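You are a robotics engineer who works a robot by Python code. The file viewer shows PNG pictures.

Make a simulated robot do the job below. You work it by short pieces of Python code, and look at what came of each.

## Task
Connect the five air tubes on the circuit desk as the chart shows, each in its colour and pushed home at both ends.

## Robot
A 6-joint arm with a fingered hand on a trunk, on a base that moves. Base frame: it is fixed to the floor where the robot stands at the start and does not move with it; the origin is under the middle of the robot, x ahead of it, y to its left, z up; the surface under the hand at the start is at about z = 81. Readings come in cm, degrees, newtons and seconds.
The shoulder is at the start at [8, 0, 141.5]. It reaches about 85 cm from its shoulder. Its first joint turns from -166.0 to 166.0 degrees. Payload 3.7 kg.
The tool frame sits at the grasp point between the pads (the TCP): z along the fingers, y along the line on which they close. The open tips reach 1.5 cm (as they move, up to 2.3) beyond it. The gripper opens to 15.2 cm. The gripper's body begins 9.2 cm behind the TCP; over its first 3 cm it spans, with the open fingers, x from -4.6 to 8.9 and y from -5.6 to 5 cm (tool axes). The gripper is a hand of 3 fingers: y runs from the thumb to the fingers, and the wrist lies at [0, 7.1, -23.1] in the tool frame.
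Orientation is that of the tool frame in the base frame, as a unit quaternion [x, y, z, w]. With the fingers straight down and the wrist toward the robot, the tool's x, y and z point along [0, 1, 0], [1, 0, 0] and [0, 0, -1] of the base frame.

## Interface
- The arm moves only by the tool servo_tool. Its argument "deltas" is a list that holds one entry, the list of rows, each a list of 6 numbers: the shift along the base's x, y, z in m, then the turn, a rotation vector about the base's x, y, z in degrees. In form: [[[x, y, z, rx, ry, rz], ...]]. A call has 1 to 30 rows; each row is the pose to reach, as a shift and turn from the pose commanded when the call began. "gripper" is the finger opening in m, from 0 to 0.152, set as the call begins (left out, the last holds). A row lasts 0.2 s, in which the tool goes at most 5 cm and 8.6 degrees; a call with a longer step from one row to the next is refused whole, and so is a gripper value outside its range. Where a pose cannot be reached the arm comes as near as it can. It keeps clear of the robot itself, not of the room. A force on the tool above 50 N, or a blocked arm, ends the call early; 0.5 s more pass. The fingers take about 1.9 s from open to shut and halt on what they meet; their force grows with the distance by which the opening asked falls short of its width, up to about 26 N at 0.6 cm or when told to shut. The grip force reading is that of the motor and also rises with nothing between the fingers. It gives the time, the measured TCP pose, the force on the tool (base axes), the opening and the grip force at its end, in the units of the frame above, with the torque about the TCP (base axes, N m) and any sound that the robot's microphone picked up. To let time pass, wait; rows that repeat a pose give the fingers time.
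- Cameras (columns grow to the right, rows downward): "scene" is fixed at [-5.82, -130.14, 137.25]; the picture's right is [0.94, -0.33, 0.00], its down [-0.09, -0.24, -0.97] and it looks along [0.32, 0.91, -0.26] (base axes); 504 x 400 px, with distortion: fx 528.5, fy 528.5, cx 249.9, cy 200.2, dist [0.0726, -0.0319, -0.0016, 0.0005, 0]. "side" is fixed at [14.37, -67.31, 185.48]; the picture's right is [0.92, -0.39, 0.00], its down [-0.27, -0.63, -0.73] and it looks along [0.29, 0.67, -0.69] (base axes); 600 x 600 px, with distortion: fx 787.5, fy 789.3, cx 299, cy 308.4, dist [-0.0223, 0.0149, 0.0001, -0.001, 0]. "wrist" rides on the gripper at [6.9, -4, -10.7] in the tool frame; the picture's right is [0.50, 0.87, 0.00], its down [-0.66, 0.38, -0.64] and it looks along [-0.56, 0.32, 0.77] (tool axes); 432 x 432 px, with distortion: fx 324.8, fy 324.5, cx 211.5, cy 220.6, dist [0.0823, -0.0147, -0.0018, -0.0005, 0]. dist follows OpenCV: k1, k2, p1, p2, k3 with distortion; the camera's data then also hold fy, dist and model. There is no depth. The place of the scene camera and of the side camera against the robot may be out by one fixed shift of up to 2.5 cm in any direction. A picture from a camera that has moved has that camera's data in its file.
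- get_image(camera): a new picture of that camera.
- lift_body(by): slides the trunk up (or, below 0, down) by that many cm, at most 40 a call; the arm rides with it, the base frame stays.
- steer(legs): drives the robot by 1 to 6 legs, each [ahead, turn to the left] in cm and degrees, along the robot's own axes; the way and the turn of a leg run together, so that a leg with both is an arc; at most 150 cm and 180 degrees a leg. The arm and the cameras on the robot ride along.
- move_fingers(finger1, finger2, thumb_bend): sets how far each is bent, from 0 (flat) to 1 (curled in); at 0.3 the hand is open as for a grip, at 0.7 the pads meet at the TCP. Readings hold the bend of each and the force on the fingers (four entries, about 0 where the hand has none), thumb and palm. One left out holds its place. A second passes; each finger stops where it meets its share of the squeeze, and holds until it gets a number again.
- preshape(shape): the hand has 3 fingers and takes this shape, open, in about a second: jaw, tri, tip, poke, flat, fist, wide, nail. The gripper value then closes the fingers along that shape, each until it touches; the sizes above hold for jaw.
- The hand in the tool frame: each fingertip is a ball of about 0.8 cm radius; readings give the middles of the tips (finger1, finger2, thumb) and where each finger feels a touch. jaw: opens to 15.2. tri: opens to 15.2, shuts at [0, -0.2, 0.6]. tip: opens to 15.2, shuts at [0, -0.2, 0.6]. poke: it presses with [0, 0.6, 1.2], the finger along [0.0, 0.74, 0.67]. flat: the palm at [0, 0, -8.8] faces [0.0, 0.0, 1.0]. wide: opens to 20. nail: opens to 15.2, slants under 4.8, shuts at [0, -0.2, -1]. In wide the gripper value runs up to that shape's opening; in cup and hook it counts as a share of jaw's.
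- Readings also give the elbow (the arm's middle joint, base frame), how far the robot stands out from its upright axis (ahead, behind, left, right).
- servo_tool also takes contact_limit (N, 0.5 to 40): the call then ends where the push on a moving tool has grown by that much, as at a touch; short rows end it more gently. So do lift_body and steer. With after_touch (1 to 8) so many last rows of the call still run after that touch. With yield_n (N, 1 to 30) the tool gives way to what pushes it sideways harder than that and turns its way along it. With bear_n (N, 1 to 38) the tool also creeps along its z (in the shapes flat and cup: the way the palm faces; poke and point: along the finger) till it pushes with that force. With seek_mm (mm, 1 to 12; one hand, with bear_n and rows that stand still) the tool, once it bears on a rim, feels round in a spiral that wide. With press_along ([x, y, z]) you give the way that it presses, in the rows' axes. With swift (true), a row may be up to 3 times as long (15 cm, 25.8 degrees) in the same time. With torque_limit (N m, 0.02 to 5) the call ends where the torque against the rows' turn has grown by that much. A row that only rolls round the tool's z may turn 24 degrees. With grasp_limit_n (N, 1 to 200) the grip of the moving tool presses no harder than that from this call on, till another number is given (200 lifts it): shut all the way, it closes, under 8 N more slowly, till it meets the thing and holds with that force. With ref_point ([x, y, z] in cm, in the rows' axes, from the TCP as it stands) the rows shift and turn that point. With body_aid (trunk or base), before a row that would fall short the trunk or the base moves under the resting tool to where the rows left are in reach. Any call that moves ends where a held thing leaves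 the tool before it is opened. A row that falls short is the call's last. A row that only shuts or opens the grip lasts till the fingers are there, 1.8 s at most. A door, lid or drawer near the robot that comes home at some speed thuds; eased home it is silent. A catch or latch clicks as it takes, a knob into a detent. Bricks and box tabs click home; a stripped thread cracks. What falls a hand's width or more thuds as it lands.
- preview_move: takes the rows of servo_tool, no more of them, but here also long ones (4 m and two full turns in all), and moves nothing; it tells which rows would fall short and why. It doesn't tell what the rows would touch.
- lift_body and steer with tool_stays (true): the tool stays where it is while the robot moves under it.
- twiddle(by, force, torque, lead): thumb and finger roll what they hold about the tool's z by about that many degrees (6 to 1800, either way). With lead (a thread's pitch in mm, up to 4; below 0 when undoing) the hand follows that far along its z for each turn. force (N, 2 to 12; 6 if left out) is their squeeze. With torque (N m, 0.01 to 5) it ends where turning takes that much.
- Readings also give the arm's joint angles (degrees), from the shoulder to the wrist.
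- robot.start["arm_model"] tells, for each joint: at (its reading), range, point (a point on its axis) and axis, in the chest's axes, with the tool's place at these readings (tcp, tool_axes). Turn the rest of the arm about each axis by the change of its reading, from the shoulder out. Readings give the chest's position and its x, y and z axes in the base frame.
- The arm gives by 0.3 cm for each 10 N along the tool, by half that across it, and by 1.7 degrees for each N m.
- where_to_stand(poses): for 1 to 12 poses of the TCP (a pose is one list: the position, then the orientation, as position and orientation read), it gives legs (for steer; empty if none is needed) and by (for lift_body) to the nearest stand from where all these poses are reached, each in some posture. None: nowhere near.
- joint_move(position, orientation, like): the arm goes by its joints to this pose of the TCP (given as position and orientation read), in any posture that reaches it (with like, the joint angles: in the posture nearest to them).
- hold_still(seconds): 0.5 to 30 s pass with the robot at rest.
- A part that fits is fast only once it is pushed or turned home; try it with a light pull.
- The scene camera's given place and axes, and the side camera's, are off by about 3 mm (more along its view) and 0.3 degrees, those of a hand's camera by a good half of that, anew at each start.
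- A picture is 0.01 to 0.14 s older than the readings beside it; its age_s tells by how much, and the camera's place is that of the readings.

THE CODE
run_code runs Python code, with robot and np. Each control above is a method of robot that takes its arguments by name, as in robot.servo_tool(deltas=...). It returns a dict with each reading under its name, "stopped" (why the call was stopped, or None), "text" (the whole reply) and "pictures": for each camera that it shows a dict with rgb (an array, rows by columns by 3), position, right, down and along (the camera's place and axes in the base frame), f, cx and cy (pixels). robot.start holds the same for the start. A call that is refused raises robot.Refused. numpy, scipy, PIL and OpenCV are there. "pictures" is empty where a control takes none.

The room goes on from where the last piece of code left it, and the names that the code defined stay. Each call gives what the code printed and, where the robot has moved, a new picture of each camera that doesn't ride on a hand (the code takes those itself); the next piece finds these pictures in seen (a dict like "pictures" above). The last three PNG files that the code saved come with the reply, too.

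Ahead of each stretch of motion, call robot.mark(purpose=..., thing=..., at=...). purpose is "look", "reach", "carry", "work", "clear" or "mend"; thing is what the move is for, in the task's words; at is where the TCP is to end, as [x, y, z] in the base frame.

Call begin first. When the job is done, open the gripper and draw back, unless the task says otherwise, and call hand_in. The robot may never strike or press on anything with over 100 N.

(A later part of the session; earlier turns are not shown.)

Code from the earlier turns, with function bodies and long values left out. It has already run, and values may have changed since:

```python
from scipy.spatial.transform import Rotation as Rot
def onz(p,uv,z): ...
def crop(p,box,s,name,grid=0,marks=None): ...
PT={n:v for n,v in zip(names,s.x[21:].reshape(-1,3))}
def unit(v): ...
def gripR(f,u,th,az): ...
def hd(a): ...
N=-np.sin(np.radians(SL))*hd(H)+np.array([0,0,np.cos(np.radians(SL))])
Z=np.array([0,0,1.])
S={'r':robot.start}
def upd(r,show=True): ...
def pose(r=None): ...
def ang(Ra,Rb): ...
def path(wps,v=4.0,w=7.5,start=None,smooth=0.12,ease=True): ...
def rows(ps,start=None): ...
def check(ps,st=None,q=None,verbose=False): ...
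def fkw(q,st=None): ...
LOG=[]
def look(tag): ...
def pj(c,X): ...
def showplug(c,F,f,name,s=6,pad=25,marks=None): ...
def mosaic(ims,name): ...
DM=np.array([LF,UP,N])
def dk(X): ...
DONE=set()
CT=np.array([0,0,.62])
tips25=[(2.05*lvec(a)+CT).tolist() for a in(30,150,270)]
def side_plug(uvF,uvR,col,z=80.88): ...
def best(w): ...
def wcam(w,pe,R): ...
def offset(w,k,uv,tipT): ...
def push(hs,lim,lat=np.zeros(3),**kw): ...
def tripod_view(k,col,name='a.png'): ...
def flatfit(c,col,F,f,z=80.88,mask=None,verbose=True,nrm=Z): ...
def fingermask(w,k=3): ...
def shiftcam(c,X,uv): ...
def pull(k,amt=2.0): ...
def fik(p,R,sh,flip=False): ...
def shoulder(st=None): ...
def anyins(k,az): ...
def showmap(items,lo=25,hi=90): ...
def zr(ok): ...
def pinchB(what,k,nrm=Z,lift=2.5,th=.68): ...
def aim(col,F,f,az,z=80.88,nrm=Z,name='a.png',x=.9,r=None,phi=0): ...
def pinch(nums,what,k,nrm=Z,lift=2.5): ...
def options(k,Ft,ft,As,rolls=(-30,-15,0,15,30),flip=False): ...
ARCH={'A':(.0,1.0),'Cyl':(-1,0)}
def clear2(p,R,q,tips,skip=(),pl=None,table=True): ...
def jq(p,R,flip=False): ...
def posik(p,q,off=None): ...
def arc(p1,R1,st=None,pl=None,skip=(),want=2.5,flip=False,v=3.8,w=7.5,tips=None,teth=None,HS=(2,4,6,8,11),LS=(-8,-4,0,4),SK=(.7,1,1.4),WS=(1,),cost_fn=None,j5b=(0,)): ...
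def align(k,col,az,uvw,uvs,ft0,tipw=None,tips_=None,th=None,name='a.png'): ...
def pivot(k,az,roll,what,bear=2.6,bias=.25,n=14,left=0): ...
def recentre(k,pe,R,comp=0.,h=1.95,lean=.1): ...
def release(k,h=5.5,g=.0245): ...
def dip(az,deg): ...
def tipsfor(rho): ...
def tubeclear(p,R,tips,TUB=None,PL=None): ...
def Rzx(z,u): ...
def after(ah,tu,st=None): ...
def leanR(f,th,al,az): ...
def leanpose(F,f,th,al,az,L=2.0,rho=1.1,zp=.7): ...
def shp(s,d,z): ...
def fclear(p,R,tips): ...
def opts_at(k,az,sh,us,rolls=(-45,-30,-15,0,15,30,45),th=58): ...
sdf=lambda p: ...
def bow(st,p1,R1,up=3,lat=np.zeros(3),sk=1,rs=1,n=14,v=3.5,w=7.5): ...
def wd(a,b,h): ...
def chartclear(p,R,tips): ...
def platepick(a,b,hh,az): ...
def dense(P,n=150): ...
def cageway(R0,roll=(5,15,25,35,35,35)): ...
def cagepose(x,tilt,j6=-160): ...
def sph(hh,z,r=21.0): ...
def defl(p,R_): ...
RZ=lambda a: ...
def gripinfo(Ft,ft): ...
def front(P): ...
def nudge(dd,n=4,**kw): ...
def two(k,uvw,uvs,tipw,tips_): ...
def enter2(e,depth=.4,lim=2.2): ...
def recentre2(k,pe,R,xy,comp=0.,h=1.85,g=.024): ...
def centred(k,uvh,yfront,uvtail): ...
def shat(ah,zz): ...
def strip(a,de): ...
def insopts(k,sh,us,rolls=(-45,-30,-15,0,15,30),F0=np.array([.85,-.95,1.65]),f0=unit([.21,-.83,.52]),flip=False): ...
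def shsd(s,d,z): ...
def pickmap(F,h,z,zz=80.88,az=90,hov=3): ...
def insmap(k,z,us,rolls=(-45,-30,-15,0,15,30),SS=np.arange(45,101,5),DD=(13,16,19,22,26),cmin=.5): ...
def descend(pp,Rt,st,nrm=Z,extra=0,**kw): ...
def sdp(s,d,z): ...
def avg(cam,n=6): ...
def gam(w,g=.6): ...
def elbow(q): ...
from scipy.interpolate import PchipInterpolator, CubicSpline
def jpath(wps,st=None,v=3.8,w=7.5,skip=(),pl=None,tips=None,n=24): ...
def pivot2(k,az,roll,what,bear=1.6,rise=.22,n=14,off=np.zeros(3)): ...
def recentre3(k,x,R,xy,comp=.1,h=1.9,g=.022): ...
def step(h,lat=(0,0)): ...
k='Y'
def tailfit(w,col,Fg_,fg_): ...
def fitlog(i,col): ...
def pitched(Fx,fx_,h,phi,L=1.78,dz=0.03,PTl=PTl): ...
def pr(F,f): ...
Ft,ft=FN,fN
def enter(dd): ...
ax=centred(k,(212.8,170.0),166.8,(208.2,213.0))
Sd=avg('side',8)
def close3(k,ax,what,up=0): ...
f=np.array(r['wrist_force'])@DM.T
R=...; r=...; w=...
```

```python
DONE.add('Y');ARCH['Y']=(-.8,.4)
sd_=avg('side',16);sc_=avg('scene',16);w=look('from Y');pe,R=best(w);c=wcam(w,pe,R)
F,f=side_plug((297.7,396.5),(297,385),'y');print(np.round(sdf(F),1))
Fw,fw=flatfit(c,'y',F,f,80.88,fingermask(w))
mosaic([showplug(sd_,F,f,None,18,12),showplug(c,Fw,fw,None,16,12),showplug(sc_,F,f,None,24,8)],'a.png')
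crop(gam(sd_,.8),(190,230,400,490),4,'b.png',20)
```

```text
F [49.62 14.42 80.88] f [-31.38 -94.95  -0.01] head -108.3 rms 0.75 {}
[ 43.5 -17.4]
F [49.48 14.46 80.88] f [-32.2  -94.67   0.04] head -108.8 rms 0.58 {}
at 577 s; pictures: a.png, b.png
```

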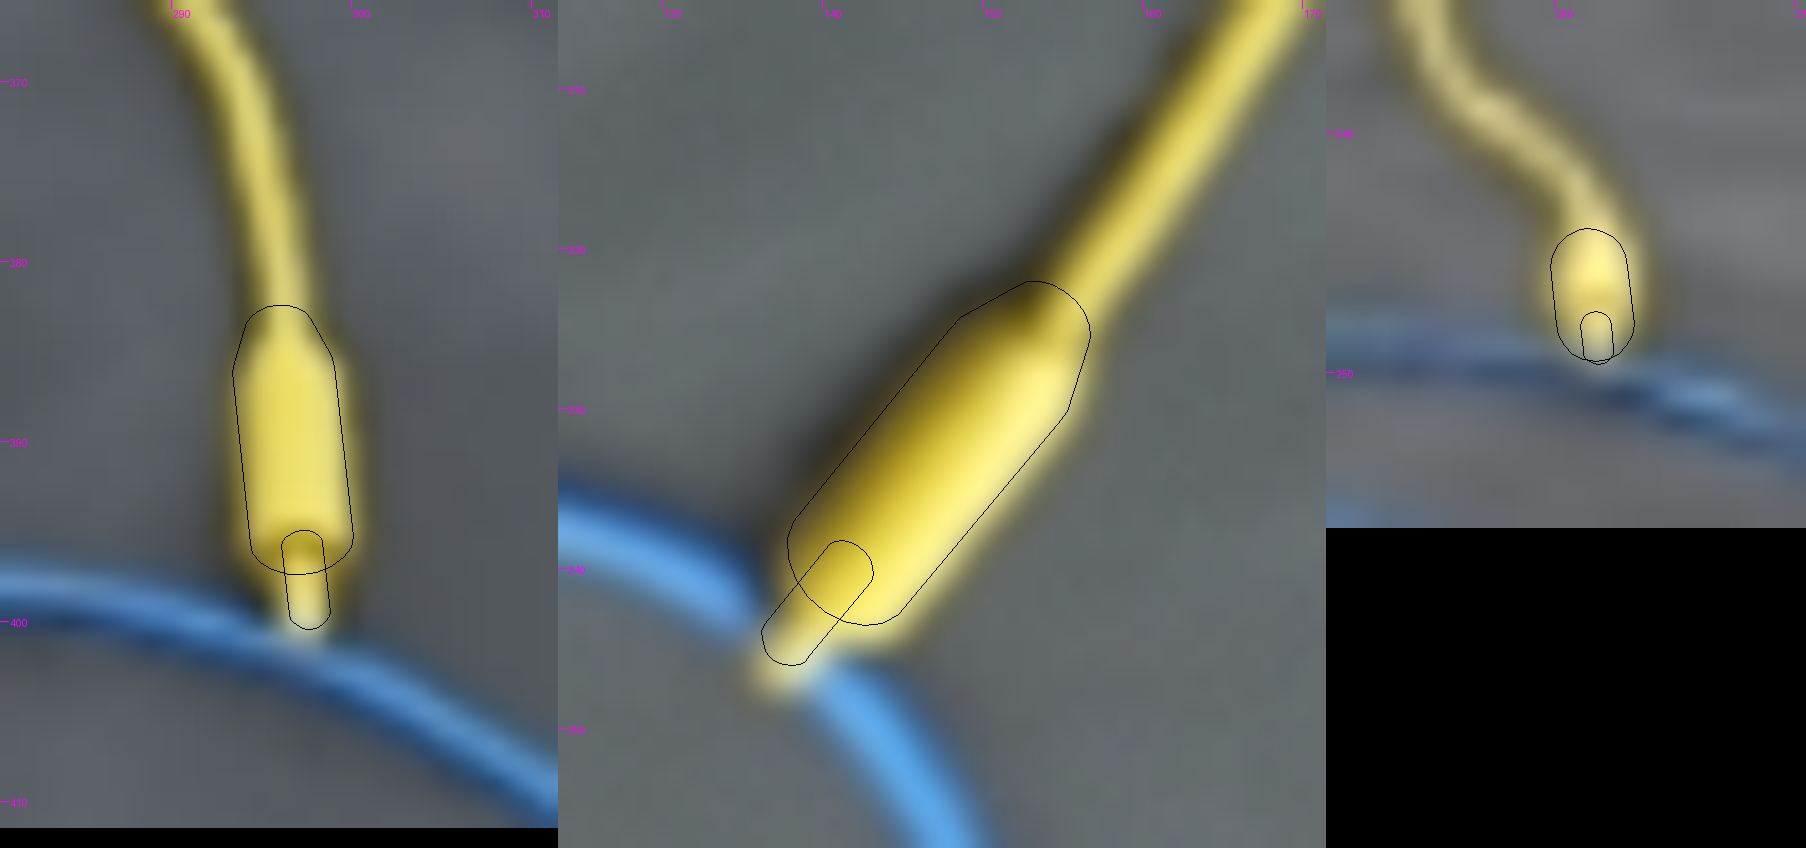

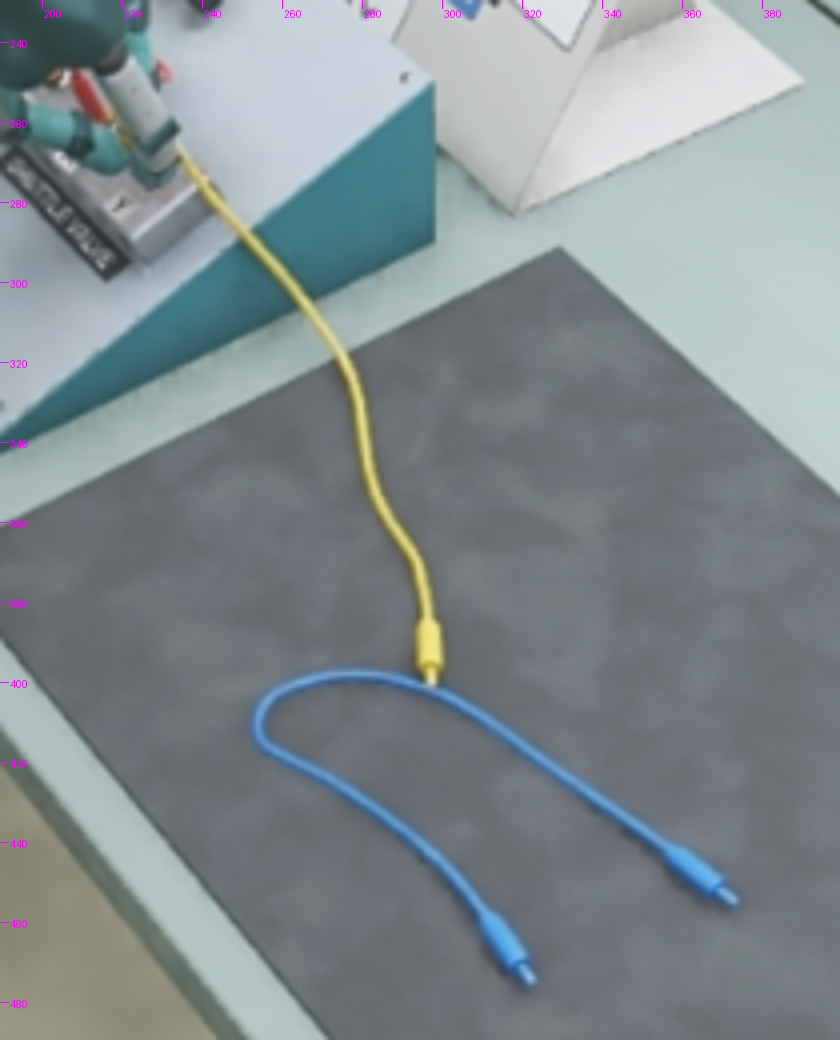

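```python
TT=np.array([0,-1.35,.63])
def tip_pose(F,fh,phi=18,back=.12,zc=1.27):
    "hand pose with the thumb on top of the sleeve's front end of a plug lying flat"
    R_=gripR(fh,Z,90-phi,90);return F-back*fh+zc*Z-R_@TT,R_
F=np.array([49.55,14.42,80.88]);f=hd(-108.5)
pp,Rp=tip_pose(F,f)
for dz in (-6,-8,-10):
    sh=shoulder();sh[2]+=dz;print(dz,fik(pp-.2*Z,Rp,sh[None]).round(),fik(pp+1.5*Z,Rp,sh[None]).round(),insopts('Bout',sh,range(150,211,15),F0=Ft,f0=ft))
p0,R0=best(LOG[-1]);tg=pp+(1.6+8)*Z;qb=jq(tg,Rp);qa=jq(p0,R0);print(qa.round(),qb.round(),tg)
```

```text
-6 [[-17.  nan  nan  nan  nan  nan]] [[-17.  nan  nan  nan  nan  nan]] ['u150 j3=55 j6=97 r(-45, 0) c1.1', 'u165 j3=68 j6=80 r(-45, -15) c1.1', 'u180 j3=78 j6=63 r(-45, -30) c1.1', 'u195 j3=87 j6=43 r(-45, -45) c1.1']
-8 [[-17.  nan  nan  nan  nan  nan]] [[-17.  nan  nan  nan  nan  nan]] ['u150 j3=62 j6=94 r(-45, -15) c1.1', 'u165 j3=73 j6=77 r(-45, -30) c1.1', 'u180 j3=83 j6=60 r(-45, -45) c1.1']
-10 [[-17.  nan  nan  nan  nan  nan]] [[ -17.   45.   33.  -48. -111.  -59.]] ['u150 j3=67 j6=91 r(-45, -15) c1.1', 'u165 j3=78 j6=75 r(-45, -30) c1.1', 'u180 j3=88 j6=58 r(-45, -45) c1.1']
[  63.   29.   67.   21. -106.   44.] [77. nan nan nan nan nan] [50.06 15.94 91.93]
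at 577 s; pictures: none, as the robot has not moved
```

```python
def shs(D,tu,z):
    b,sh=after(D,tu);sh[2]=z;return sh
for h in (-108,-100):
  pp,Rp=tip_pose(F,hd(h));print('heading',h)
  for D,tu in ((0,0),(6,0),(12,0),(0,-25),(0,-45),(5,-30),(8,-40)):
    o=[]
    for z in (141,138,135,132,129):
        sh=shs(D,tu,z);q=fik(pp-.2*Z,Rp,sh[None])[0];q2=fik(pp+2*Z,Rp,sh[None])[0]
        o.append('-' if np.isnan(q).any() else '%d:j3 %d j5 %d j6 %d'%(z,q[2],q2[4],q[5]))
    print(D,tu,np.round(sdf(sh),0),o)
print(S['r']['text'])
```

```text
heading -108
0 0 [53. 26.] ['-', '-', '-', '132:j3 37 j5 -117 j6 -61', '129:j3 48 j5 -122 j6 -69']
6 0 [59. 25.] ['-', '-', '135:j3 29 j5 -108 j6 -59', '132:j3 44 j5 -113 j6 -68', '129:j3 53 j5 -117 j6 -75']
12 0 [65. 24.] ['-', '-', '135:j3 31 j5 -103 j6 -65', '132:j3 45 j5 -108 j6 -73', '129:j3 54 j5 -112 j6 -80']
0 -25 [52. 23.] ['-', '138:j3 29 j5 -113 j6 -51', '135:j3 45 j5 -118 j6 -60', '132:j3 55 j5 -123 j6 -67', '129:j3 63 j5 -126 j6 -74']
0 -45 [50. 21.] ['141:j3 19 j5 -111 j6 -43', '138:j3 42 j5 -118 j6 -54', '135:j3 54 j5 -123 j6 -62', '132:j3 62 j5 -127 j6 -69', '129:j3 69 j5 -130 j6 -75']
5 -30 [56. 20.] ['141:j3 32 j5 -108 j6 -53', '138:j3 48 j5 -113 j6 -62', '135:j3 58 j5 -118 j6 -69', '132:j3 66 j5 -121 j6 -75', '129:j3 73 j5 -124 j6 -82']
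8 -40 [57. 17.] ['141:j3 49 j5 -110 j6 -60', '138:j3 60 j5 -114 j6 -67', '135:j3 68 j5 -118 j6 -74', '132:j3 75 j5 -122 j6 -80', '129:j3 81 j5 -124 j6 -86']
heading -100
0 0 [53. 26.] ['-', '-', '135:j3 37 j5 -110 j6 -63', '132:j3 49 j5 -114 j6 -71', '129:j3 57 j5 -118 j6 -77']
6 0 [59. 25.] ['-', '138:j3 27 j5 -101 j6 -60', '135:j3 44 j5 -106 j6 -70', '132:j3 54 j5 -110 j6 -77', '129:j3 62 j5 -113 j6 -83']
12 0 [65. 24.] ['-', '138:j3 31 j5 -96 j6 -66', '135:j3 46 j5 -100 j6 -75', '132:j3 56 j5 -104 j6 -82', '129:j3 63 j5 -108 j6 -88']
0 -25 [52. 23.] ['141:j3 20 j5 -105 j6 -49', '138:j3 43 j5 -111 j6 -61', '135:j3 54 j5 -115 j6 -68', '132:j3 63 j5 -119 j6 -75', '129:j3 69 j5 -122 j6 -81']
0 -45 [50. 21.] ['141:j3 38 j5 -110 j6 -54', '138:j3 51 j5 -115 j6 -62', '135:j3 61 j5 -119 j6 -69', '132:j3 69 j5 -123 j6 -75', '129:j3 75 j5 -126 j6 -82']
5 -30 [56. 20.] ['141:j3 45 j5 -105 j6 -62', '138:j3 56 j5 -110 j6 -69', '135:j3 65 j5 -114 j6 -76', '132:j3 73 j5 -117 j6 -82', '129:j3 79 j5 -120 j6 -88']
8 -40 [57. 17.] ['141:j3 57 j5 -106 j6 -67', '138:j3 66 j5 -110 j6 -73', '135:j3 74 j5 -114 j6 -80', '132:j3 81 j5 -117 j6 -86', '129:j3 87 j5 -120 j6 -92']
time: 577.4
position: [45.6, 41.27, 91.44]
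orientation: [0.765, 0.622, 0.152, 0.074]
wrist_force: [5.1, 3.0, -5.3]
mean force: [4.45, 2.74, -4.99]
moment: [0.07, -0.01, 0.03]
finger_gap: 0.03
grasp_force: 26.2
shape: jaw
bend: [0.69, 0.68, 0.7]
finger forces: [24.2, 25.0, 0.0, 0.1, 24.0, 0.0]
fingertips: [[0.81, 0.49, 0.61], [-1.07, 0.69, 0.74], [0.01, -0.74, 0.6]]
touch: [[0.29, 0.28, 0.76], [-0.63, 0.39, 0.71], [-0.14, -0.21, 0.58]]
joint angles: [63.2, 28.9, 0.0, 67.1, 21.4, -106.9, 44.4]
elbow: [21.89, 23.92, 116.18]
joints allow a turn about the tool's z of: [120.0, -220.0]
trunk travel left (down, up): [-80.4, 3.6]
robot x, y, heading: [6.14, 5.92, 94.3]
stands out: [42.1, 26.8, 30.4, 47.1]
chest position: [5.97, 6.14, 144.44]
chest axes: [[-0.0759, 0.9971, -0.0012], [-0.9971, -0.0759, 0.002], [0.0019, 0.0014, 1.0]]
at 577 s; pictures: none, as the robot has not moved
```

```python
hh=-100.
def tip_pose2(F,f,h,phi=18,back=.12,zc=1.27,side=0.):
    R_=gripR(hd(h),Z,90-phi,90);return F-back*f+zc*Z+side*np.cross(Z,f)-R_@TT,R_
pp,Rp=tip_pose2(F,f,hh);DZ=10.2
tg=pp+(1.6+DZ)*Z;qb=jq(tg,Rp);print(qb.round(),tg)
p0,R0=best(LOG[-1]);cN=float(np.array(S['r']['wrist_force'])@N)/13.5
rel=[(p0+h*N,R0) for h in (.6*cN,cN,cN+.1,cN+.7,cN+1.8)]
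# commanded pose lies above the measured one by the pull's give; rows are given from the command
st1=(p0+1.8*N,R0);q1=jq(*st1);print(q1.round())
wps=[(p0+4.6*N+np.array([.5,0,0]),(q1[3]+1,-112.5,q1[5])),(p0+np.array([0,-4,7.0]),(q1[3]-8,-112,q1[5]-12)),(np.array([48,27,97.5]),(-18,-112,-15)),(tg,qb[3:])]
ps,_=jpath(wps,st=st1,v=3.2,w=7.5,tips=tips25,skip=['Y'],n=30)
for p,R_ in ps[::2]: print(p.round(1),dk(p+R_@CT)[0].round(1),jq(p,R_).round())
```

```text
[  76.   38.   48.  -53. -111.  -70.] [49.84 15.99 94.13]
[  63.   28.   72.   22. -111.   46.]
[(0.2, 'archA'), (0.7, 'archA'), (1.5, 'archA'), (2.6, 'archA'), (3.7, 'archA'), (4.8, 'archA'), (5.9, 'archA'), (6.8, 'archA'), (7.7, 'archA'), (8.5, 'archA'), (9.0, 'archA'), (9.5, 'archA'), (10.0, 'archA'), (10.6, 'archA'), (10.9, 'box3'), (11.3, 'box3'), (11.6, 'box3'), (12.1, 'box3'), (12.5, 'box3'), (12.9, 'box3'), (13.4, 'box3'), (13.6, 'table'), (13.5, 'table'), (13.3, 'table'), (13.0, 'table'), (12.7, 'table'), (12.4, 'table'), (12.1, 'table'), (11.9, 'table'), (11.7, 'table')]
rows 20 worst 0.0 maxstep 11.0 min [  63.    9.   61.  -53. -113.  -70.] max [  76.   31.  107.   23. -107.   47.] end [  76.   31.   61.  -53. -111.  -70.]
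[44.8 41.1 94.2] [0.2 0.1 4.3] [  63.   26.   78.   23. -112.   46.]
[44.9 39.2 97.7] [-1.6  1.1  7.7] [  64.   17.   97.   19. -112.   41.]
[46.3 35.  98.9] [-6.1  2.   8.7] [  66.   12.  105.    8. -112.   26.]
[47.1 31.5 98.7] [-9.7  2.   8.6] [  68.   10.  107.   -3. -112.    9.]
[47.7 28.5 98. ] [-12.8   1.6   7.9] [  70.    9.  106.  -13. -112.   -7.]
[48.3 25.5 97. ] [-15.8   1.1   7. ] [  72.   10.  103.  -23. -112.  -23.]
[48.8 22.5 96.1] [-18.9   0.6   6.2] [  73.   13.   98.  -32. -112.  -38.]
[49.2 19.8 95.3] [-21.7   0.    5.5] [  75.   17.   90.  -41. -111.  -51.]
[49.6 17.6 94.6] [-24.   -0.5   4.9] [  75.   22.   79.  -48. -111.  -62.]
[49.8 16.2 94.2] [-25.4  -0.8   4.6] [  76.   30.   64.  -52. -111.  -69.]
at 577 s; pictures: none, as the robot has not moved
```

```python
W=[ps[i] for i in (1,2,4,6,8,10)]+[(tg,Rp)]
ps2=path(W,v=3.2,w=7.5,start=st1,smooth=.1);wv,Q=check(ps2,q=q1);print(Q.round())
print(min(clear2(p,R_,q,tips25,['Y']) for (p,R_),q in zip(ps2[2:],Q[3:])))
```

```text
rows 21 worst 2.04 maxstep 10.0 min [  63.    9.   48.  -53. -115.  -70.] max [  76.   38.  107.   22. -111.   46.] end [  76.   38.   48.  -53. -111.  -70.]
[[  63.   28.   72.   22. -111.   46.]
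 [  63.   26.   78.   22. -111.   46.]
 [  63.   22.   88.   22. -112.   45.]
 [  64.   18.   96.   19. -113.   41.]
 [  65.   15.  101.   14. -113.   34.]
 [  66.   12.  105.    8. -113.   27.]
 [  67.   11.  106.    3. -113.   19.]
 [  68.   10.  107.   -2. -112.   10.]
 [  69.   10.  107.   -7. -112.    2.]
 [  70.    9.  106.  -12. -112.   -6.]
 [  71.   10.  105.  -17. -112.  -13.]
 [  72.   10.  103.  -21. -113.  -21.]
 [  73.   13.  100.  -25. -114.  -28.]
 [  74.   15.   97.  -28. -115.  -36.]
 [  75.   18.   92.  -32. -115.  -43.]
 [  75.   21.   87.  -36. -115.  -49.]
 [  76.   24.   81.  -39. -115.  -55.]
 [  76.   27.   74.  -43. -115.  -60.]
 [  76.   30.   67.  -47. -115.  -65.]
 [  76.   33.   59.  -50. -114.  -68.]
 [  76.   36.   52.  -52. -112.  -70.]
 [  76.   38.   48.  -53. -111.  -70.]]
(np.float64(3.006525222697822), 'archA')
at 577 s; pictures: none, as the robot has not moved
```

```python
def lean(p,R_,deg):
    o=unit(np.r_[(p-shoulder())[:2],0]);return p,Rot.from_rotvec(np.radians(deg)*np.cross(o,Z)).as_matrix()@R_
ps3=[lean(p,R_,5.5*np.sin(np.pi*np.clip((i-1)/(len(ps2)-2),0,1)**1.6)) for i,(p,R_) in enumerate(ps2)]
wv,Q=check(ps3,q=q1);print(Q[:,4].round(),max(ang(a[1],b[1]) for a,b in zip(ps3,ps3[1:])))
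assert wv<.1 and Q[:,4].min()>-114
robot.mark(purpose='clear',thing='plug in SHUTTLE Y',at=(p0+5*N).tolist())
pc=p0-cN*N*0
rw=[[*(h*N/100).tolist(),0,0,0] for h in (.6*cN,cN,cN+.1,cN+.7,cN+1.8)]
r=upd(robot.servo_tool(deltas=[rw+rows(ps3[:2],(p0-cN*N,R0))],gripper=.0245,grasp_limit_n=22))
w=look('Y done');crop(gam(w,.75),(120,0,340,280),3.5,'a.png',20)
```

```text
rows 21 worst 0.59 maxstep 10.0 min [  63.    7.   48.  -53. -115.  -70.] max [  76.   38.  108.   22. -108.   46.] end [  76.   38.   48.  -53. -111.  -70.]
[-111. -111. -112. -112. -112. -112. -111. -110. -109. -109. -108. -108. -110. -112. -114. -115. -115. -115. -115. -114. -112. -111.] 8.001018219332572
Traceback (most recent call last):
  File "code439", line 5, in <module>
    assert wv<.1 and Q[:,4].min()>-114
           ^^^^^^^^^^^^^^^^^^^^^^^^^^^
AssertionError
at 577 s; pictures: none, as the robot has not moved
```

```python
qs=[q1,jq(*ps[1]),jq(*ps[3]),jq(*ps[6]),qb];qs[2][4]=qs[3][4]=-111.5;tt=np.array([0,.07,.2,.42,1.])
fq=PchipInterpolator(tt,np.array(qs));W=[fkw(fq(t)) for t in np.linspace(0,1,26)[1:]];W[-1]=(tg,Rp)
ps3=path(W,v=3.2,w=7.5,start=st1,smooth=.04);wv,Q=check(ps3,q=q1);print(Q[:,4].round())
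print([np.round(p,1).tolist() for p,_ in ps3]);print([round(clear2(p,R_,q,tips25,['Y'])[0],1) for (p,R_),q in zip(ps3,Q[1:])])
```

```text
rows 21 worst 0.0 maxstep 10.0 min [  63.   10.   48.  -53. -112.  -70.] max [  76.   38.  107.   22. -111.   46.] end [  76.   38.   48.  -53. -111.  -70.]
[-111. -111. -112. -112. -112. -112. -112. -112. -112. -112. -112. -111. -111. -111. -111. -111. -111. -111. -111. -111. -111. -111.]
[[44.9, 41.1, 94.1], [44.6, 40.6, 96.1], [45.0, 39.3, 97.6], [45.7, 37.5, 98.5], [46.2, 35.5, 98.7], [46.6, 33.5, 98.7], [47.2, 31.9, 98.8], [48.0, 30.4, 98.8], [48.7, 29.1, 98.3], [49.3, 27.8, 97.5], [49.9, 26.6, 96.6], [50.3, 25.5, 95.6], [50.6, 24.3, 94.7], [50.8, 23.1, 93.9], [50.9, 22.0, 93.3], [50.8, 20.8, 92.9], [50.7, 19.6, 92.8], [50.5, 18.4, 92.9], [50.2, 17.3, 93.4], [50.0, 16.4, 93.9], [49.8, 16.0, 94.1]]
[np.float64(0.2), np.float64(1.1), np.float64(3.0), np.float64(5.0), np.float64(6.8), np.float64(8.3), np.float64(9.5), np.float64(10.5), np.float64(11.0), np.float64(11.2), np.float64(11.4), np.float64(11.6), np.float64(12.1), np.float64(11.5), np.float64(10.9), np.float64(10.5), np.float64(10.4), np.float64(10.5), np.float64(11.0), np.float64(11.6), np.float64(11.9)]
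at 577 s; pictures: none, as the robot has not moved
```

```python
robot.mark(purpose='clear',thing='plug in SHUTTLE Y',at=ps3[1][0].tolist())
rw=[[*(h*N/100).tolist(),0,0,0] for h in (.6*cN,cN,cN+.1,cN+.7,cN+1.8)]
base=(p0-cN*N,R0)
r=upd(robot.servo_tool(deltas=[rw+rows(ps3[:2],base)],gripper=.0245,grasp_limit_n=22))
w=look('Y done');crop(gam(w,.75),(120,0,340,280),3.5,'a.png',20)
k='Bout'
if not r['stopped']:
    robot.mark(purpose='reach',thing='second yellow tube, second plug',at=pp.tolist())
    r=upd(robot.servo_tool(deltas=[rows(ps3[2:],ps3[1])]))
    if not r['stopped']:
        r=upd(robot.lift_body(by=-DZ))
        r=upd(robot.move_fingers(finger1=.64,finger2=.64,thumb_bend=.672),False);print(r['fingertips'])
        w=look('hover');pe,R=best(w);c=wcam(w,pe,R);F_,f_=flatfit(c,'y',F,f,80.88,fingermask(w));showplug(c,F_,f_,'b.png',6,40)
```

```text
{'stopped': None, 'time': 579.4, 'position': [44.53, 40.53, 96.16], 'wrist_force': [0.0, 0.5, 0.0], 'moment': [0.0, 0.01, -0.01], 'finger_gap': 2.56, 'grasp_force': 0.1, 'bend': [0.64, 0.63, 0.63], 'finger forces': [0.0, 0.1, 0.1, 0.0, 0.0, 0.1], 'fingertips': [[1.85, 1.05, 0.63], [-1.74, 0.98, 0.59], [-0.06, -2.08, 0.61]], 'joint angles': [63.4, 21.8, 0.0, 87.8, 22.2, -112.5, 45.6]}
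  > joints allow a turn about the tool's z of: [120.0, 0.0]
{'stopped': None, 'time': 584.0, 'position': [49.73, 16.05, 94.28], 'wrist_force': [-0.1, 0.4, 0.5], 'moment': [0.01, -0.01, -0.01], 'finger_gap': 2.54, 'grasp_force': 0.1, 'bend': [0.64, 0.63, 0.63], 'finger forces': [0.0, 0.0, 0.0, 0.1, 0.0, 0.0], 'fingertips': [[1.85, 1.05, 0.63], [-1.74, 0.98, 0.59], [-0.06, -2.08, 0.61]], 'joint angles': [76.1, 37.8, 0.0, 48.0, -53.0, -111.2, -70.3]}
  > joints allow a turn about the tool's z of: [10.0, -100.0]
{'stopped': None, 'time': 585.8, 'position': [49.69, 16.05, 84.13], 'wrist_force': [0.6, 0.3, 0.3], 'moment': [-0.01, -0.02, 0.02], 'finger_gap': 2.54, 'grasp_force': 0.0, 'bend': [0.64, 0.63, 0.63], 'finger forces': [0.1, 0.1, 0.1, 0.0, 0.1, 0.0], 'fingertips': [[1.85, 1.05, 0.63], [-1.74, 0.98, 0.59], [-0.06, -2.08, 0.61]], 'joint angles': [76.1, 37.8, 0.0, 47.8, -52.9, -111.1, -70.1]}
[[1.7, 1.03, 0.64], [-1.72, 0.99, 0.58], [-0.02, -1.41, 0.54]]
F [49.61 14.2  80.88] f [-33.11 -94.36  -0.14] head -109.3 rms 0.63 {}
at 587 s; pictures: scene, side, a.png, b.png
```

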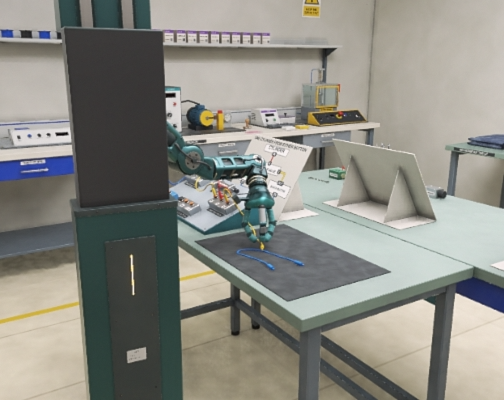

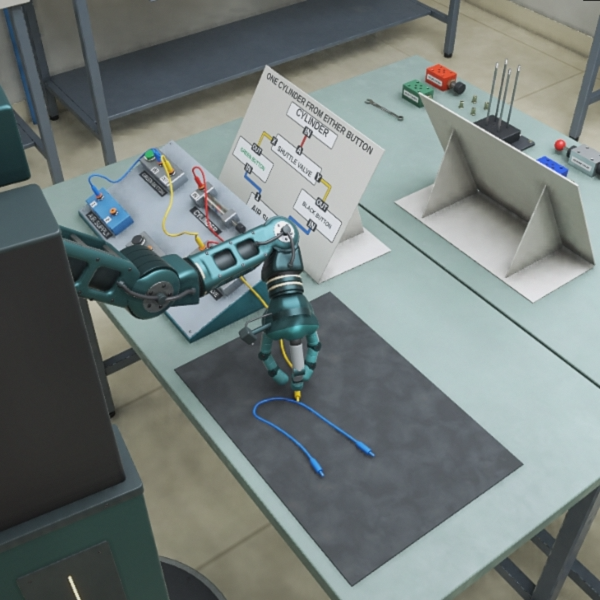

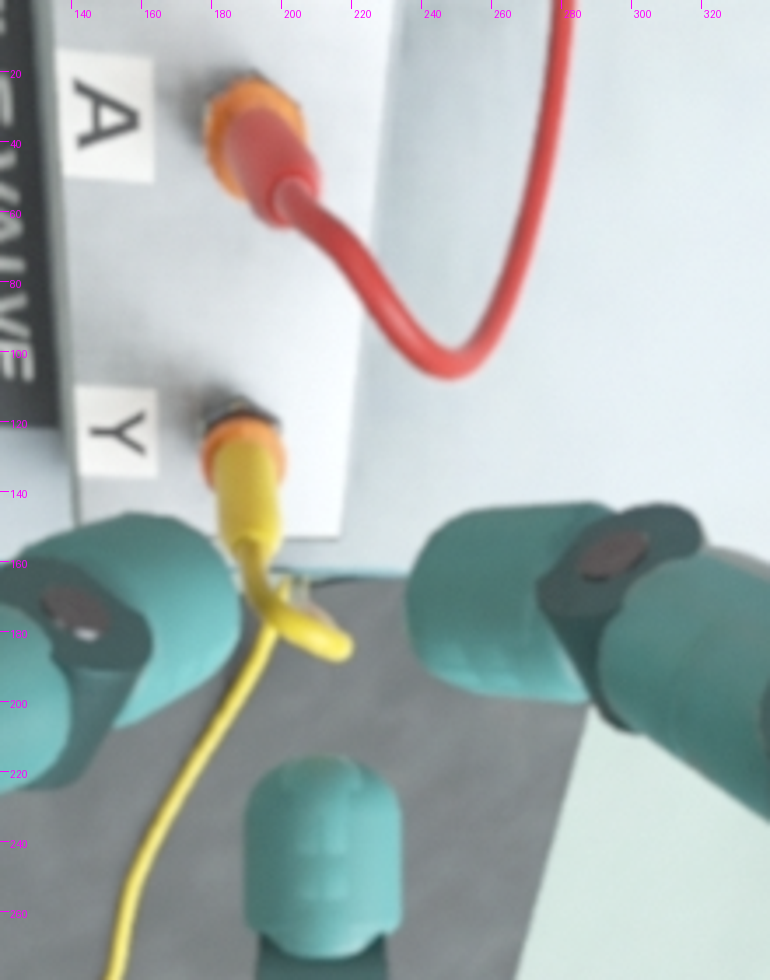

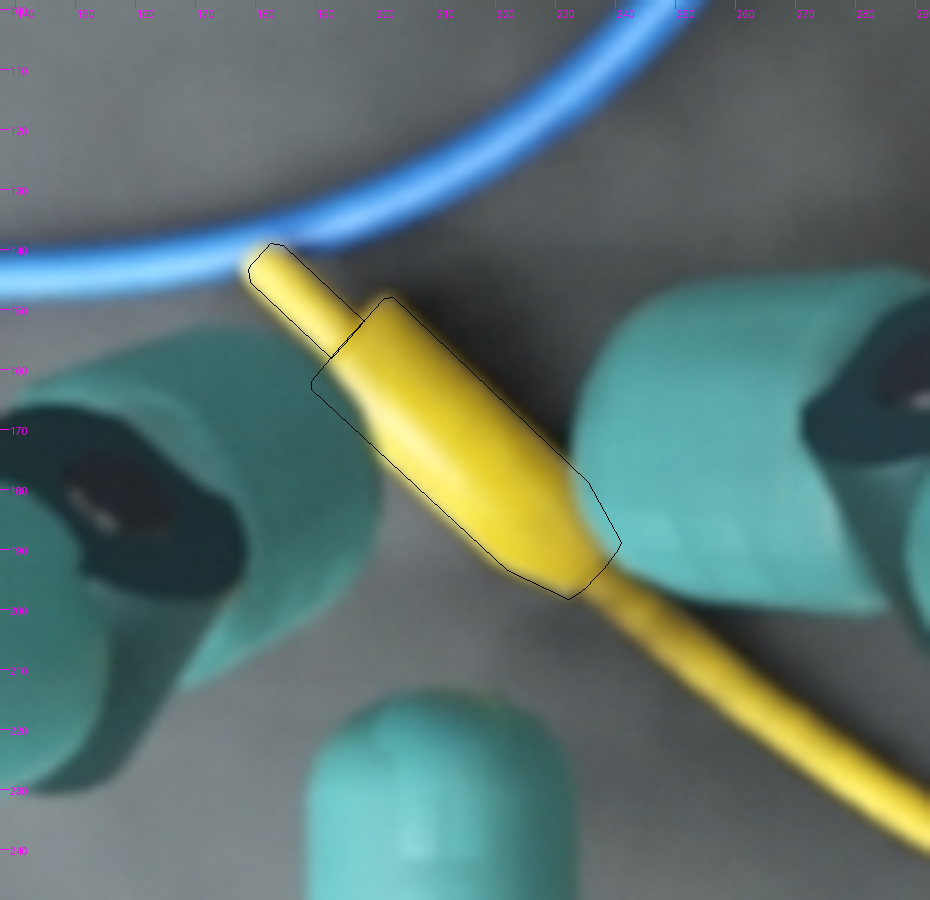

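```python
tipw_=F_+.96*f_
for uv in ((160,143),(172,141.5),(180,139),(190,135.8),(205,129.5)):
    P=onz(c,uv,80.6);d=P-tipw_;print(uv,'ahead %.2f left %.2f'%(d@f_,d@np.cross(Z,f_)))
sd_=avg('side',8);sc_=avg('scene',12)
mosaic([showplug(sd_,F_,f_,None,18,12),showplug(sc_,F_,f_,None,24,8)],'a.png')
pp,Rp=tip_pose2(F_,f_,hh);print(pp-pe,np.degrees(Rot.from_matrix(Rp@R.T).as_rotvec()),fik(pp-.2*Z,Rp,shoulder()[None]).round(),[np.round(pp+Rp@t,2) for t in np.array(S['r']['fingertips'])])
```

```text
(160, 143) ahead 0.76 left 1.00
(172, 141.5) ahead 0.35 left 0.48
(180, 139) ahead 0.12 left 0.07
(190, 135.8) ahead -0.15 left -0.42
(205, 129.5) ahead -0.50 left -1.19
[ 0.13 -0.31 -1.71] [-0.29  0.07  0.05] [[ -18.   40.   39.  -51. -107.  -65.]] [array([48.36, 16.84, 81.41]), array([51.73, 16.22, 81.48]), array([49.66, 14.28, 82.25])]
at 587 s; pictures: a.png
```

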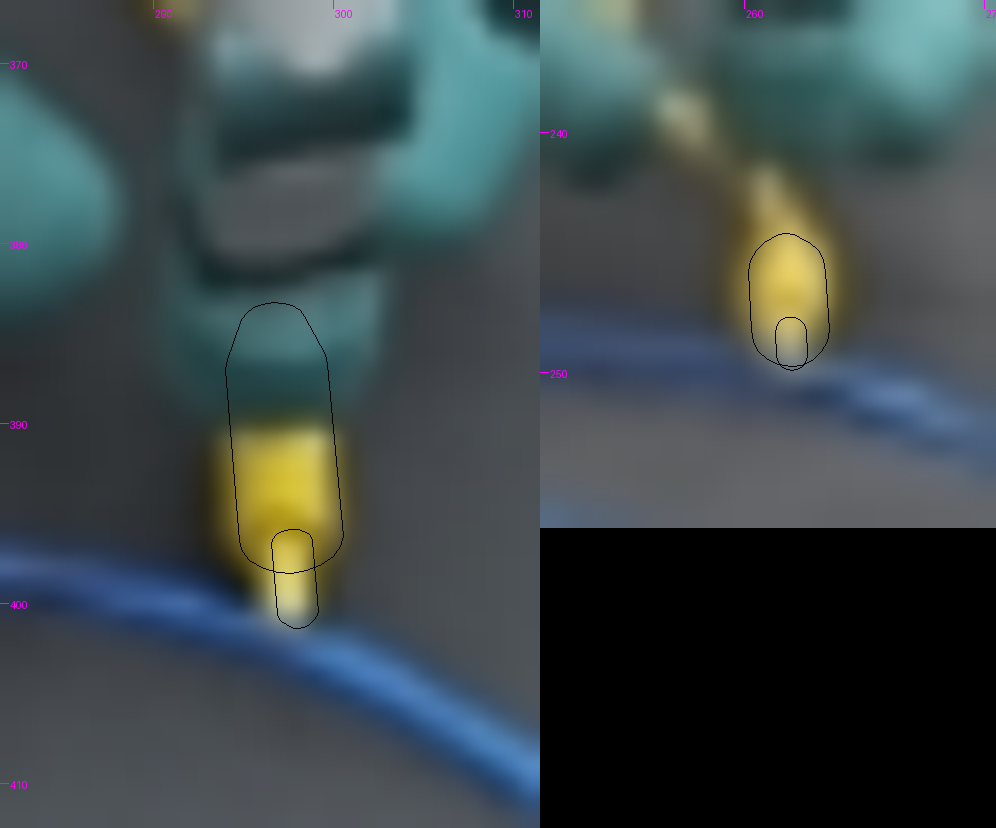

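```python
pp,Rp=tip_pose2(F_,f_,hh,back=.2)
lat=pe-pp;lat[2]=0
ps=[(pp+lat*t+Z*h,Rp) for t,h in ((.5,1.4),(0,.9),(0,.5),(0,.25),(0,.08),(0,-.08),(0,-.22),(0,-.35))]
robot.mark(purpose='reach',thing='second yellow tube, second plug',at=pp.tolist())
r=upd(robot.servo_tool(deltas=[rows(ps,(pe,R))],contact_limit=2.0))
def onview(col,Fq,fq,name='a.png'):
    w=look('thumb on');pe,R=best(w);c=wcam(w,pe,R);sd_=avg('side',6);sc_=avg('scene',10)
    print([np.round(pe+R@t,2) for t in np.array(S['r']['fingertips'])])
    mosaic([showplug(c,Fq,fq,None,6,25),showplug(sd_,Fq,fq,None,18,10),showplug(sc_,Fq,fq,None,24,8)],name);return w,c,pe,R
w,c,pe,R=onview('y',F_,f_)
```

```text
{'stopped': "stopped in row 8: the force on the tool changed by as much as was asked; the commanded pose now lies on the row's line, as far along as the tool got", 'time': 589.0, 'position': [49.97, 15.91, 82.26], 'wrist_force': [0.0, 1.1, 2.3], 'moment': [0.0, 0.0, 0.0], 'finger_gap': 1.39, 'grasp_force': 1.3, 'bend': [0.64, 0.64, 0.68], 'finger forces': [0.7, 0.3, 0.0, 0.0, 0.8, 0.0], 'fingertips': [[1.71, 0.97, 0.65], [-1.72, 0.99, 0.58], [-0.02, -1.34, 0.67]], 'joint angles': [76.2, 40.7, 0.0, 37.7, -51.5, -106.8, -64.4]}
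  > touch: [[1.29, 1.32, 1.59], [-1.31, 1.33, 1.58], [0.11, -1.1, 1.34]]
  > joints allow a turn about the tool's z of: [10.0, -100.0]
  > stopped in row 8: the force on the tool changed by as much as was asked; the commanded pose now lies on the row's line, as far along as the tool got
[array([48.42, 16.94, 81.22]), array([51.81, 16.37, 81.27]), array([49.74, 14.47, 81.92])]
at 589 s; pictures: scene, side, a.png
```

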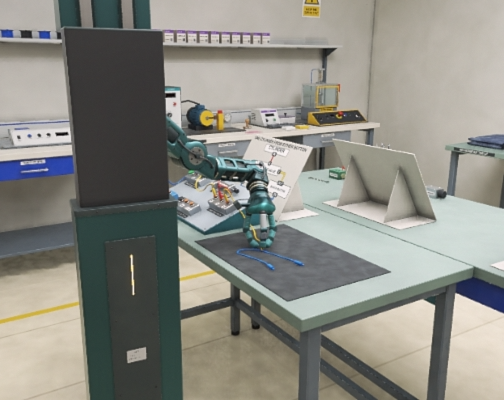

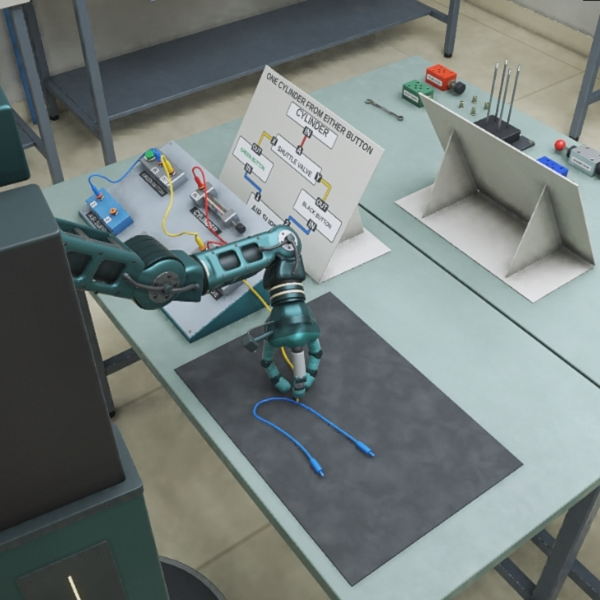

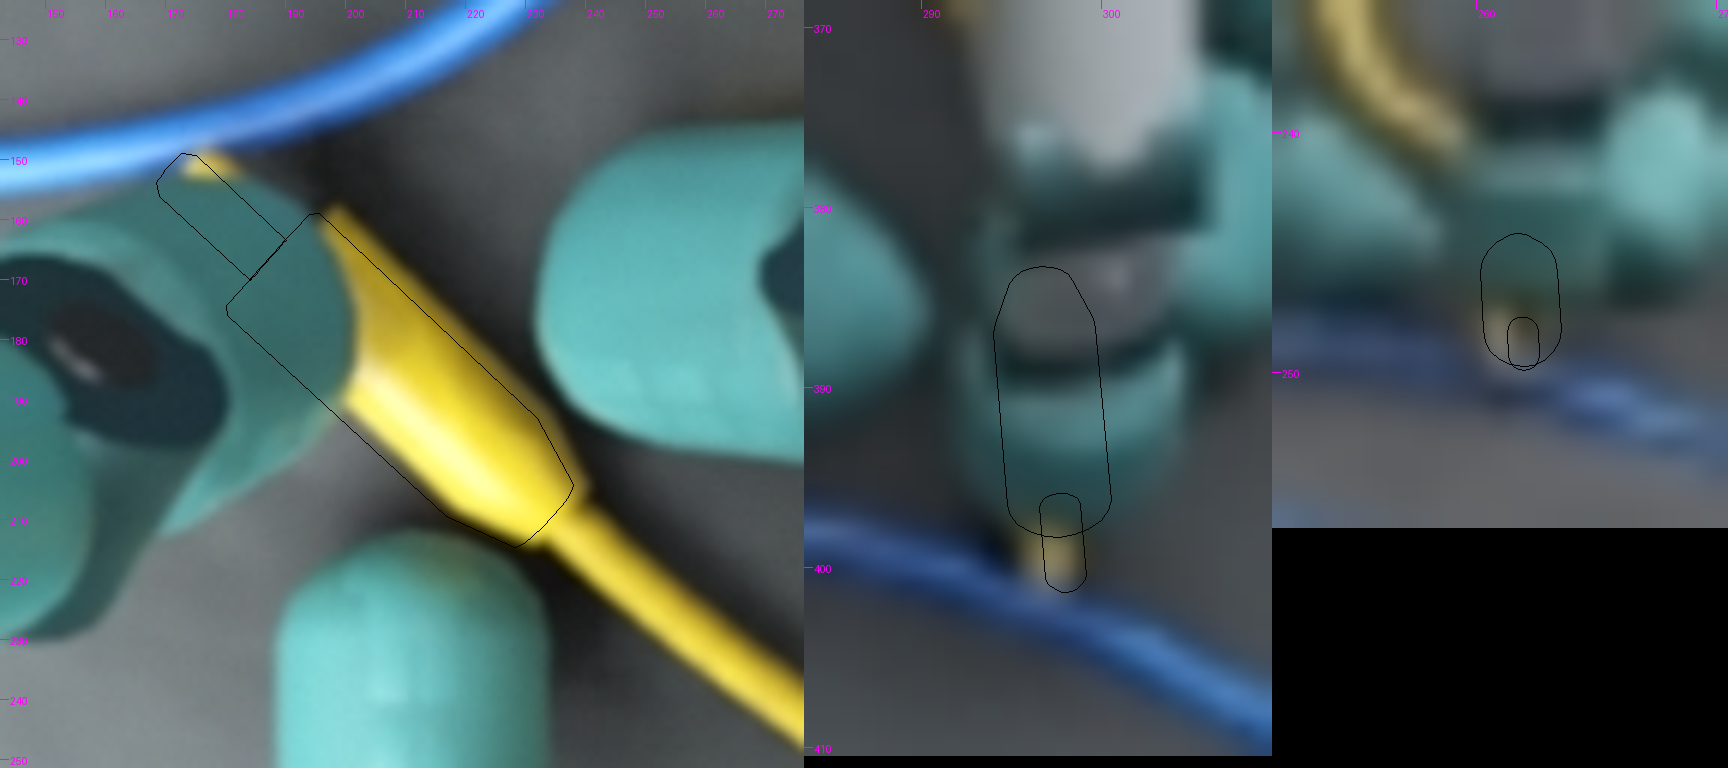

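```python
T0=pe+R@np.array(S['r']['fingertips'][2]);Tt=np.array(S['r']['fingertips'][2])
R13=gripR(hd(hh),Z,90-13,90);rv=Rot.from_matrix(R13@R.T).as_rotvec();print(np.degrees(rv))
def thumbrow(t,ahead,dz=0):
    Rr=Rot.from_rotvec(rv*t).as_matrix()@R;return (T0+ahead*f_+dz*Z-Rr@Tt,Rr)
ps=[thumbrow(.4,0),thumbrow(.85,0),thumbrow(1,-.1),thumbrow(1,-.35),thumbrow(1,-.6),thumbrow(1,-.75),thumbrow(1,-.75)]
check(ps)
r=upd(robot.servo_tool(deltas=[rows(ps,(pe,R))],bear_n=1.8,press_along=[0,0,-1]))
w,c,pe,R=onview('y',F_-.7*f_,f_)
```

```text
[ 5.17 -1.06  0.09]
rows 7 worst 0.01 maxstep 5.0 min [  76.   37.   38.  -52. -107.  -69.] max [  78.   41.   48.  -48. -107.  -64.] end [  77.   38.   46.  -48. -107.  -68.]
{'stopped': 'stopped in row 3: the held thing left the tool; the commanded pose is now the measured one', 'time': 590.0, 'position': [50.01, 15.89, 82.18], 'wrist_force': [-0.2, -0.5, 1.5], 'moment': [-0.07, 0.0, 0.0], 'finger_gap': 1.48, 'grasp_force': 0.2, 'bend': [0.64, 0.64, 0.68], 'finger forces': [0.0, 0.0, 0.1, 0.0, 1.4, 0.1], 'fingertips': [[1.83, 1.0, 0.69], [-1.72, 0.99, 0.58], [-0.02, -1.34, 0.67]], 'joint angles': [77.0, 39.0, 0.0, 42.1, -50.5, -107.1, -66.8]}
  > touch: [-, -, [0.09, -1.15, 1.29]]
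  > joints allow a turn about the tool's z of: [20.0, -100.0]
  > stopped in row 3: the held thing left the tool; the commanded pose is now the measured one
[array([48.3 , 16.88, 81.23]), array([51.8 , 16.28, 81.31]), array([49.74, 14.35, 81.89])]
at 590 s; pictures: scene, side, a.png
```

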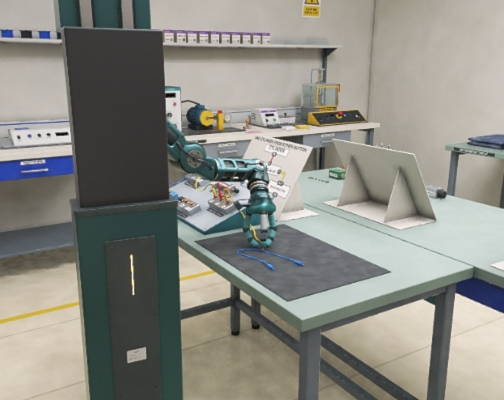

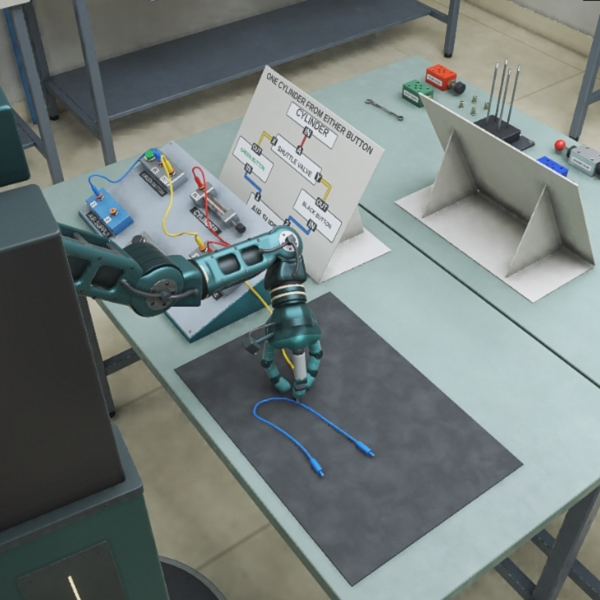

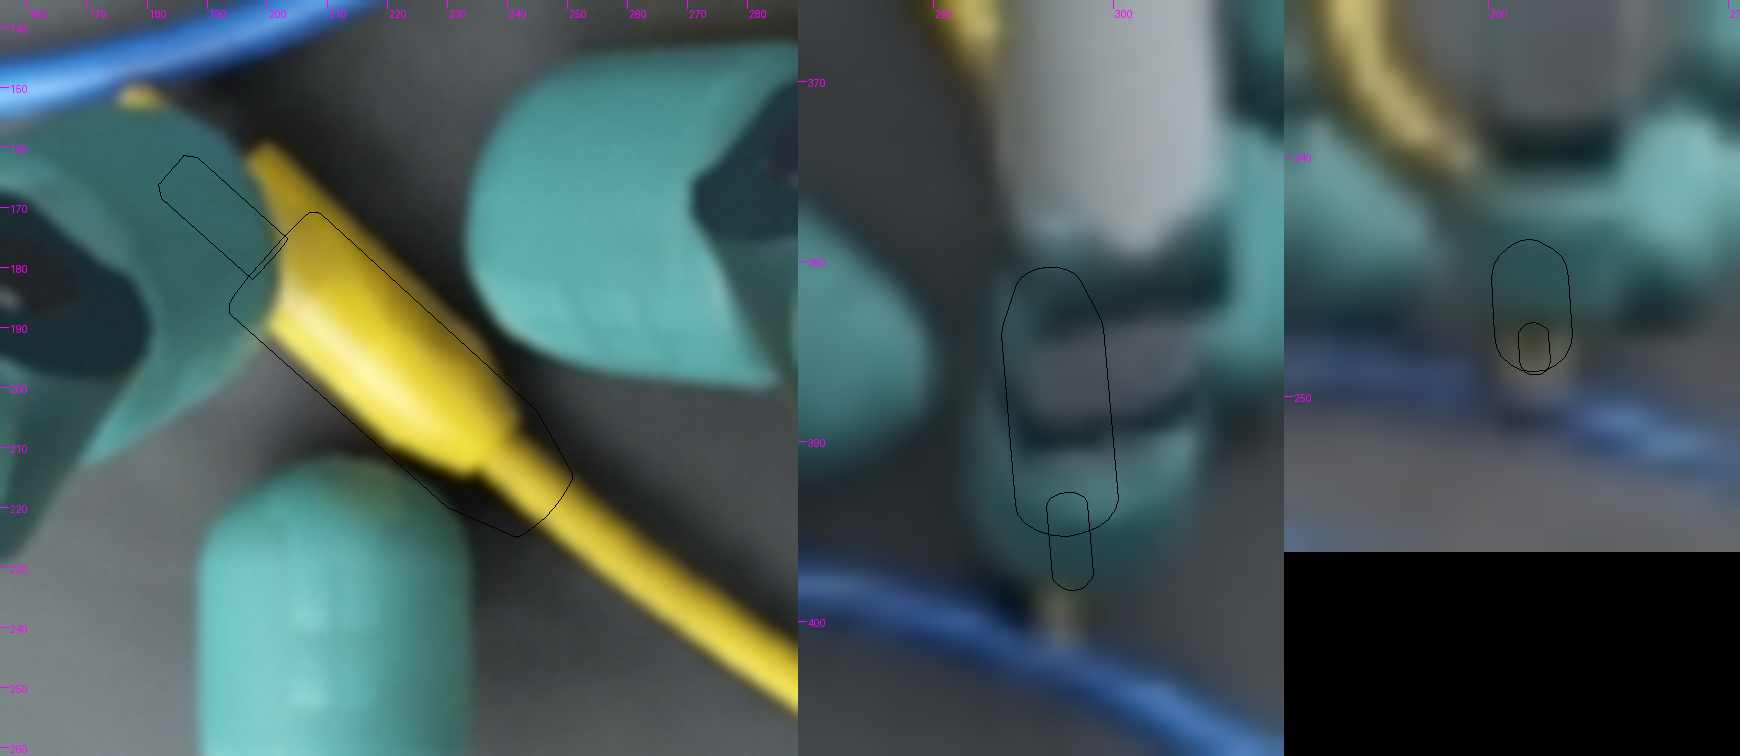

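```python
T0=pe+R@np.array(S['r']['fingertips'][2]);Tt=np.array(S['r']['fingertips'][2])
R13=gripR(hd(hh),Z,90-12,90);rv=Rot.from_matrix(R13@R.T).as_rotvec();print(np.degrees(rv))
ps=[thumbrow(.6,0),thumbrow(1,-.1),thumbrow(1,-.35),thumbrow(1,-.6),thumbrow(1,-.75),thumbrow(1,-.75)]
r=upd(robot.servo_tool(deltas=[rows(ps,(pe,R))],bear_n=1.8,press_along=[0,0,-1]))
w,c,pe,R=onview('y',F_-.7*f_,f_)
```

```text
[ 4.04 -1.12 -0.01]
{'stopped': None, 'time': 592.0, 'position': [50.34, 16.4, 82.32], 'wrist_force': [0.5, -0.1, 0.2], 'moment': [0.02, -0.01, 0.01], 'finger_gap': 1.31, 'grasp_force': 0.1, 'bend': [0.64, 0.64, 0.66], 'finger forces': [0.0, 0.1, 0.0, 0.0, 0.0, 0.0], 'fingertips': [[1.7, 0.94, 0.73], [-1.72, 0.99, 0.58], [0.02, -1.2, 0.37]], 'joint angles': [77.8, 36.8, 0.0, 48.7, -47.8, -107.4, -69.0]}
  > joints allow a turn about the tool's z of: [40.0, -100.0]
[array([48.71, 17.6 , 81.36]), array([52.09, 17.08, 81.51]), array([50.01, 15.32, 82.16])]
at 593 s; pictures: scene, side, a.png
```

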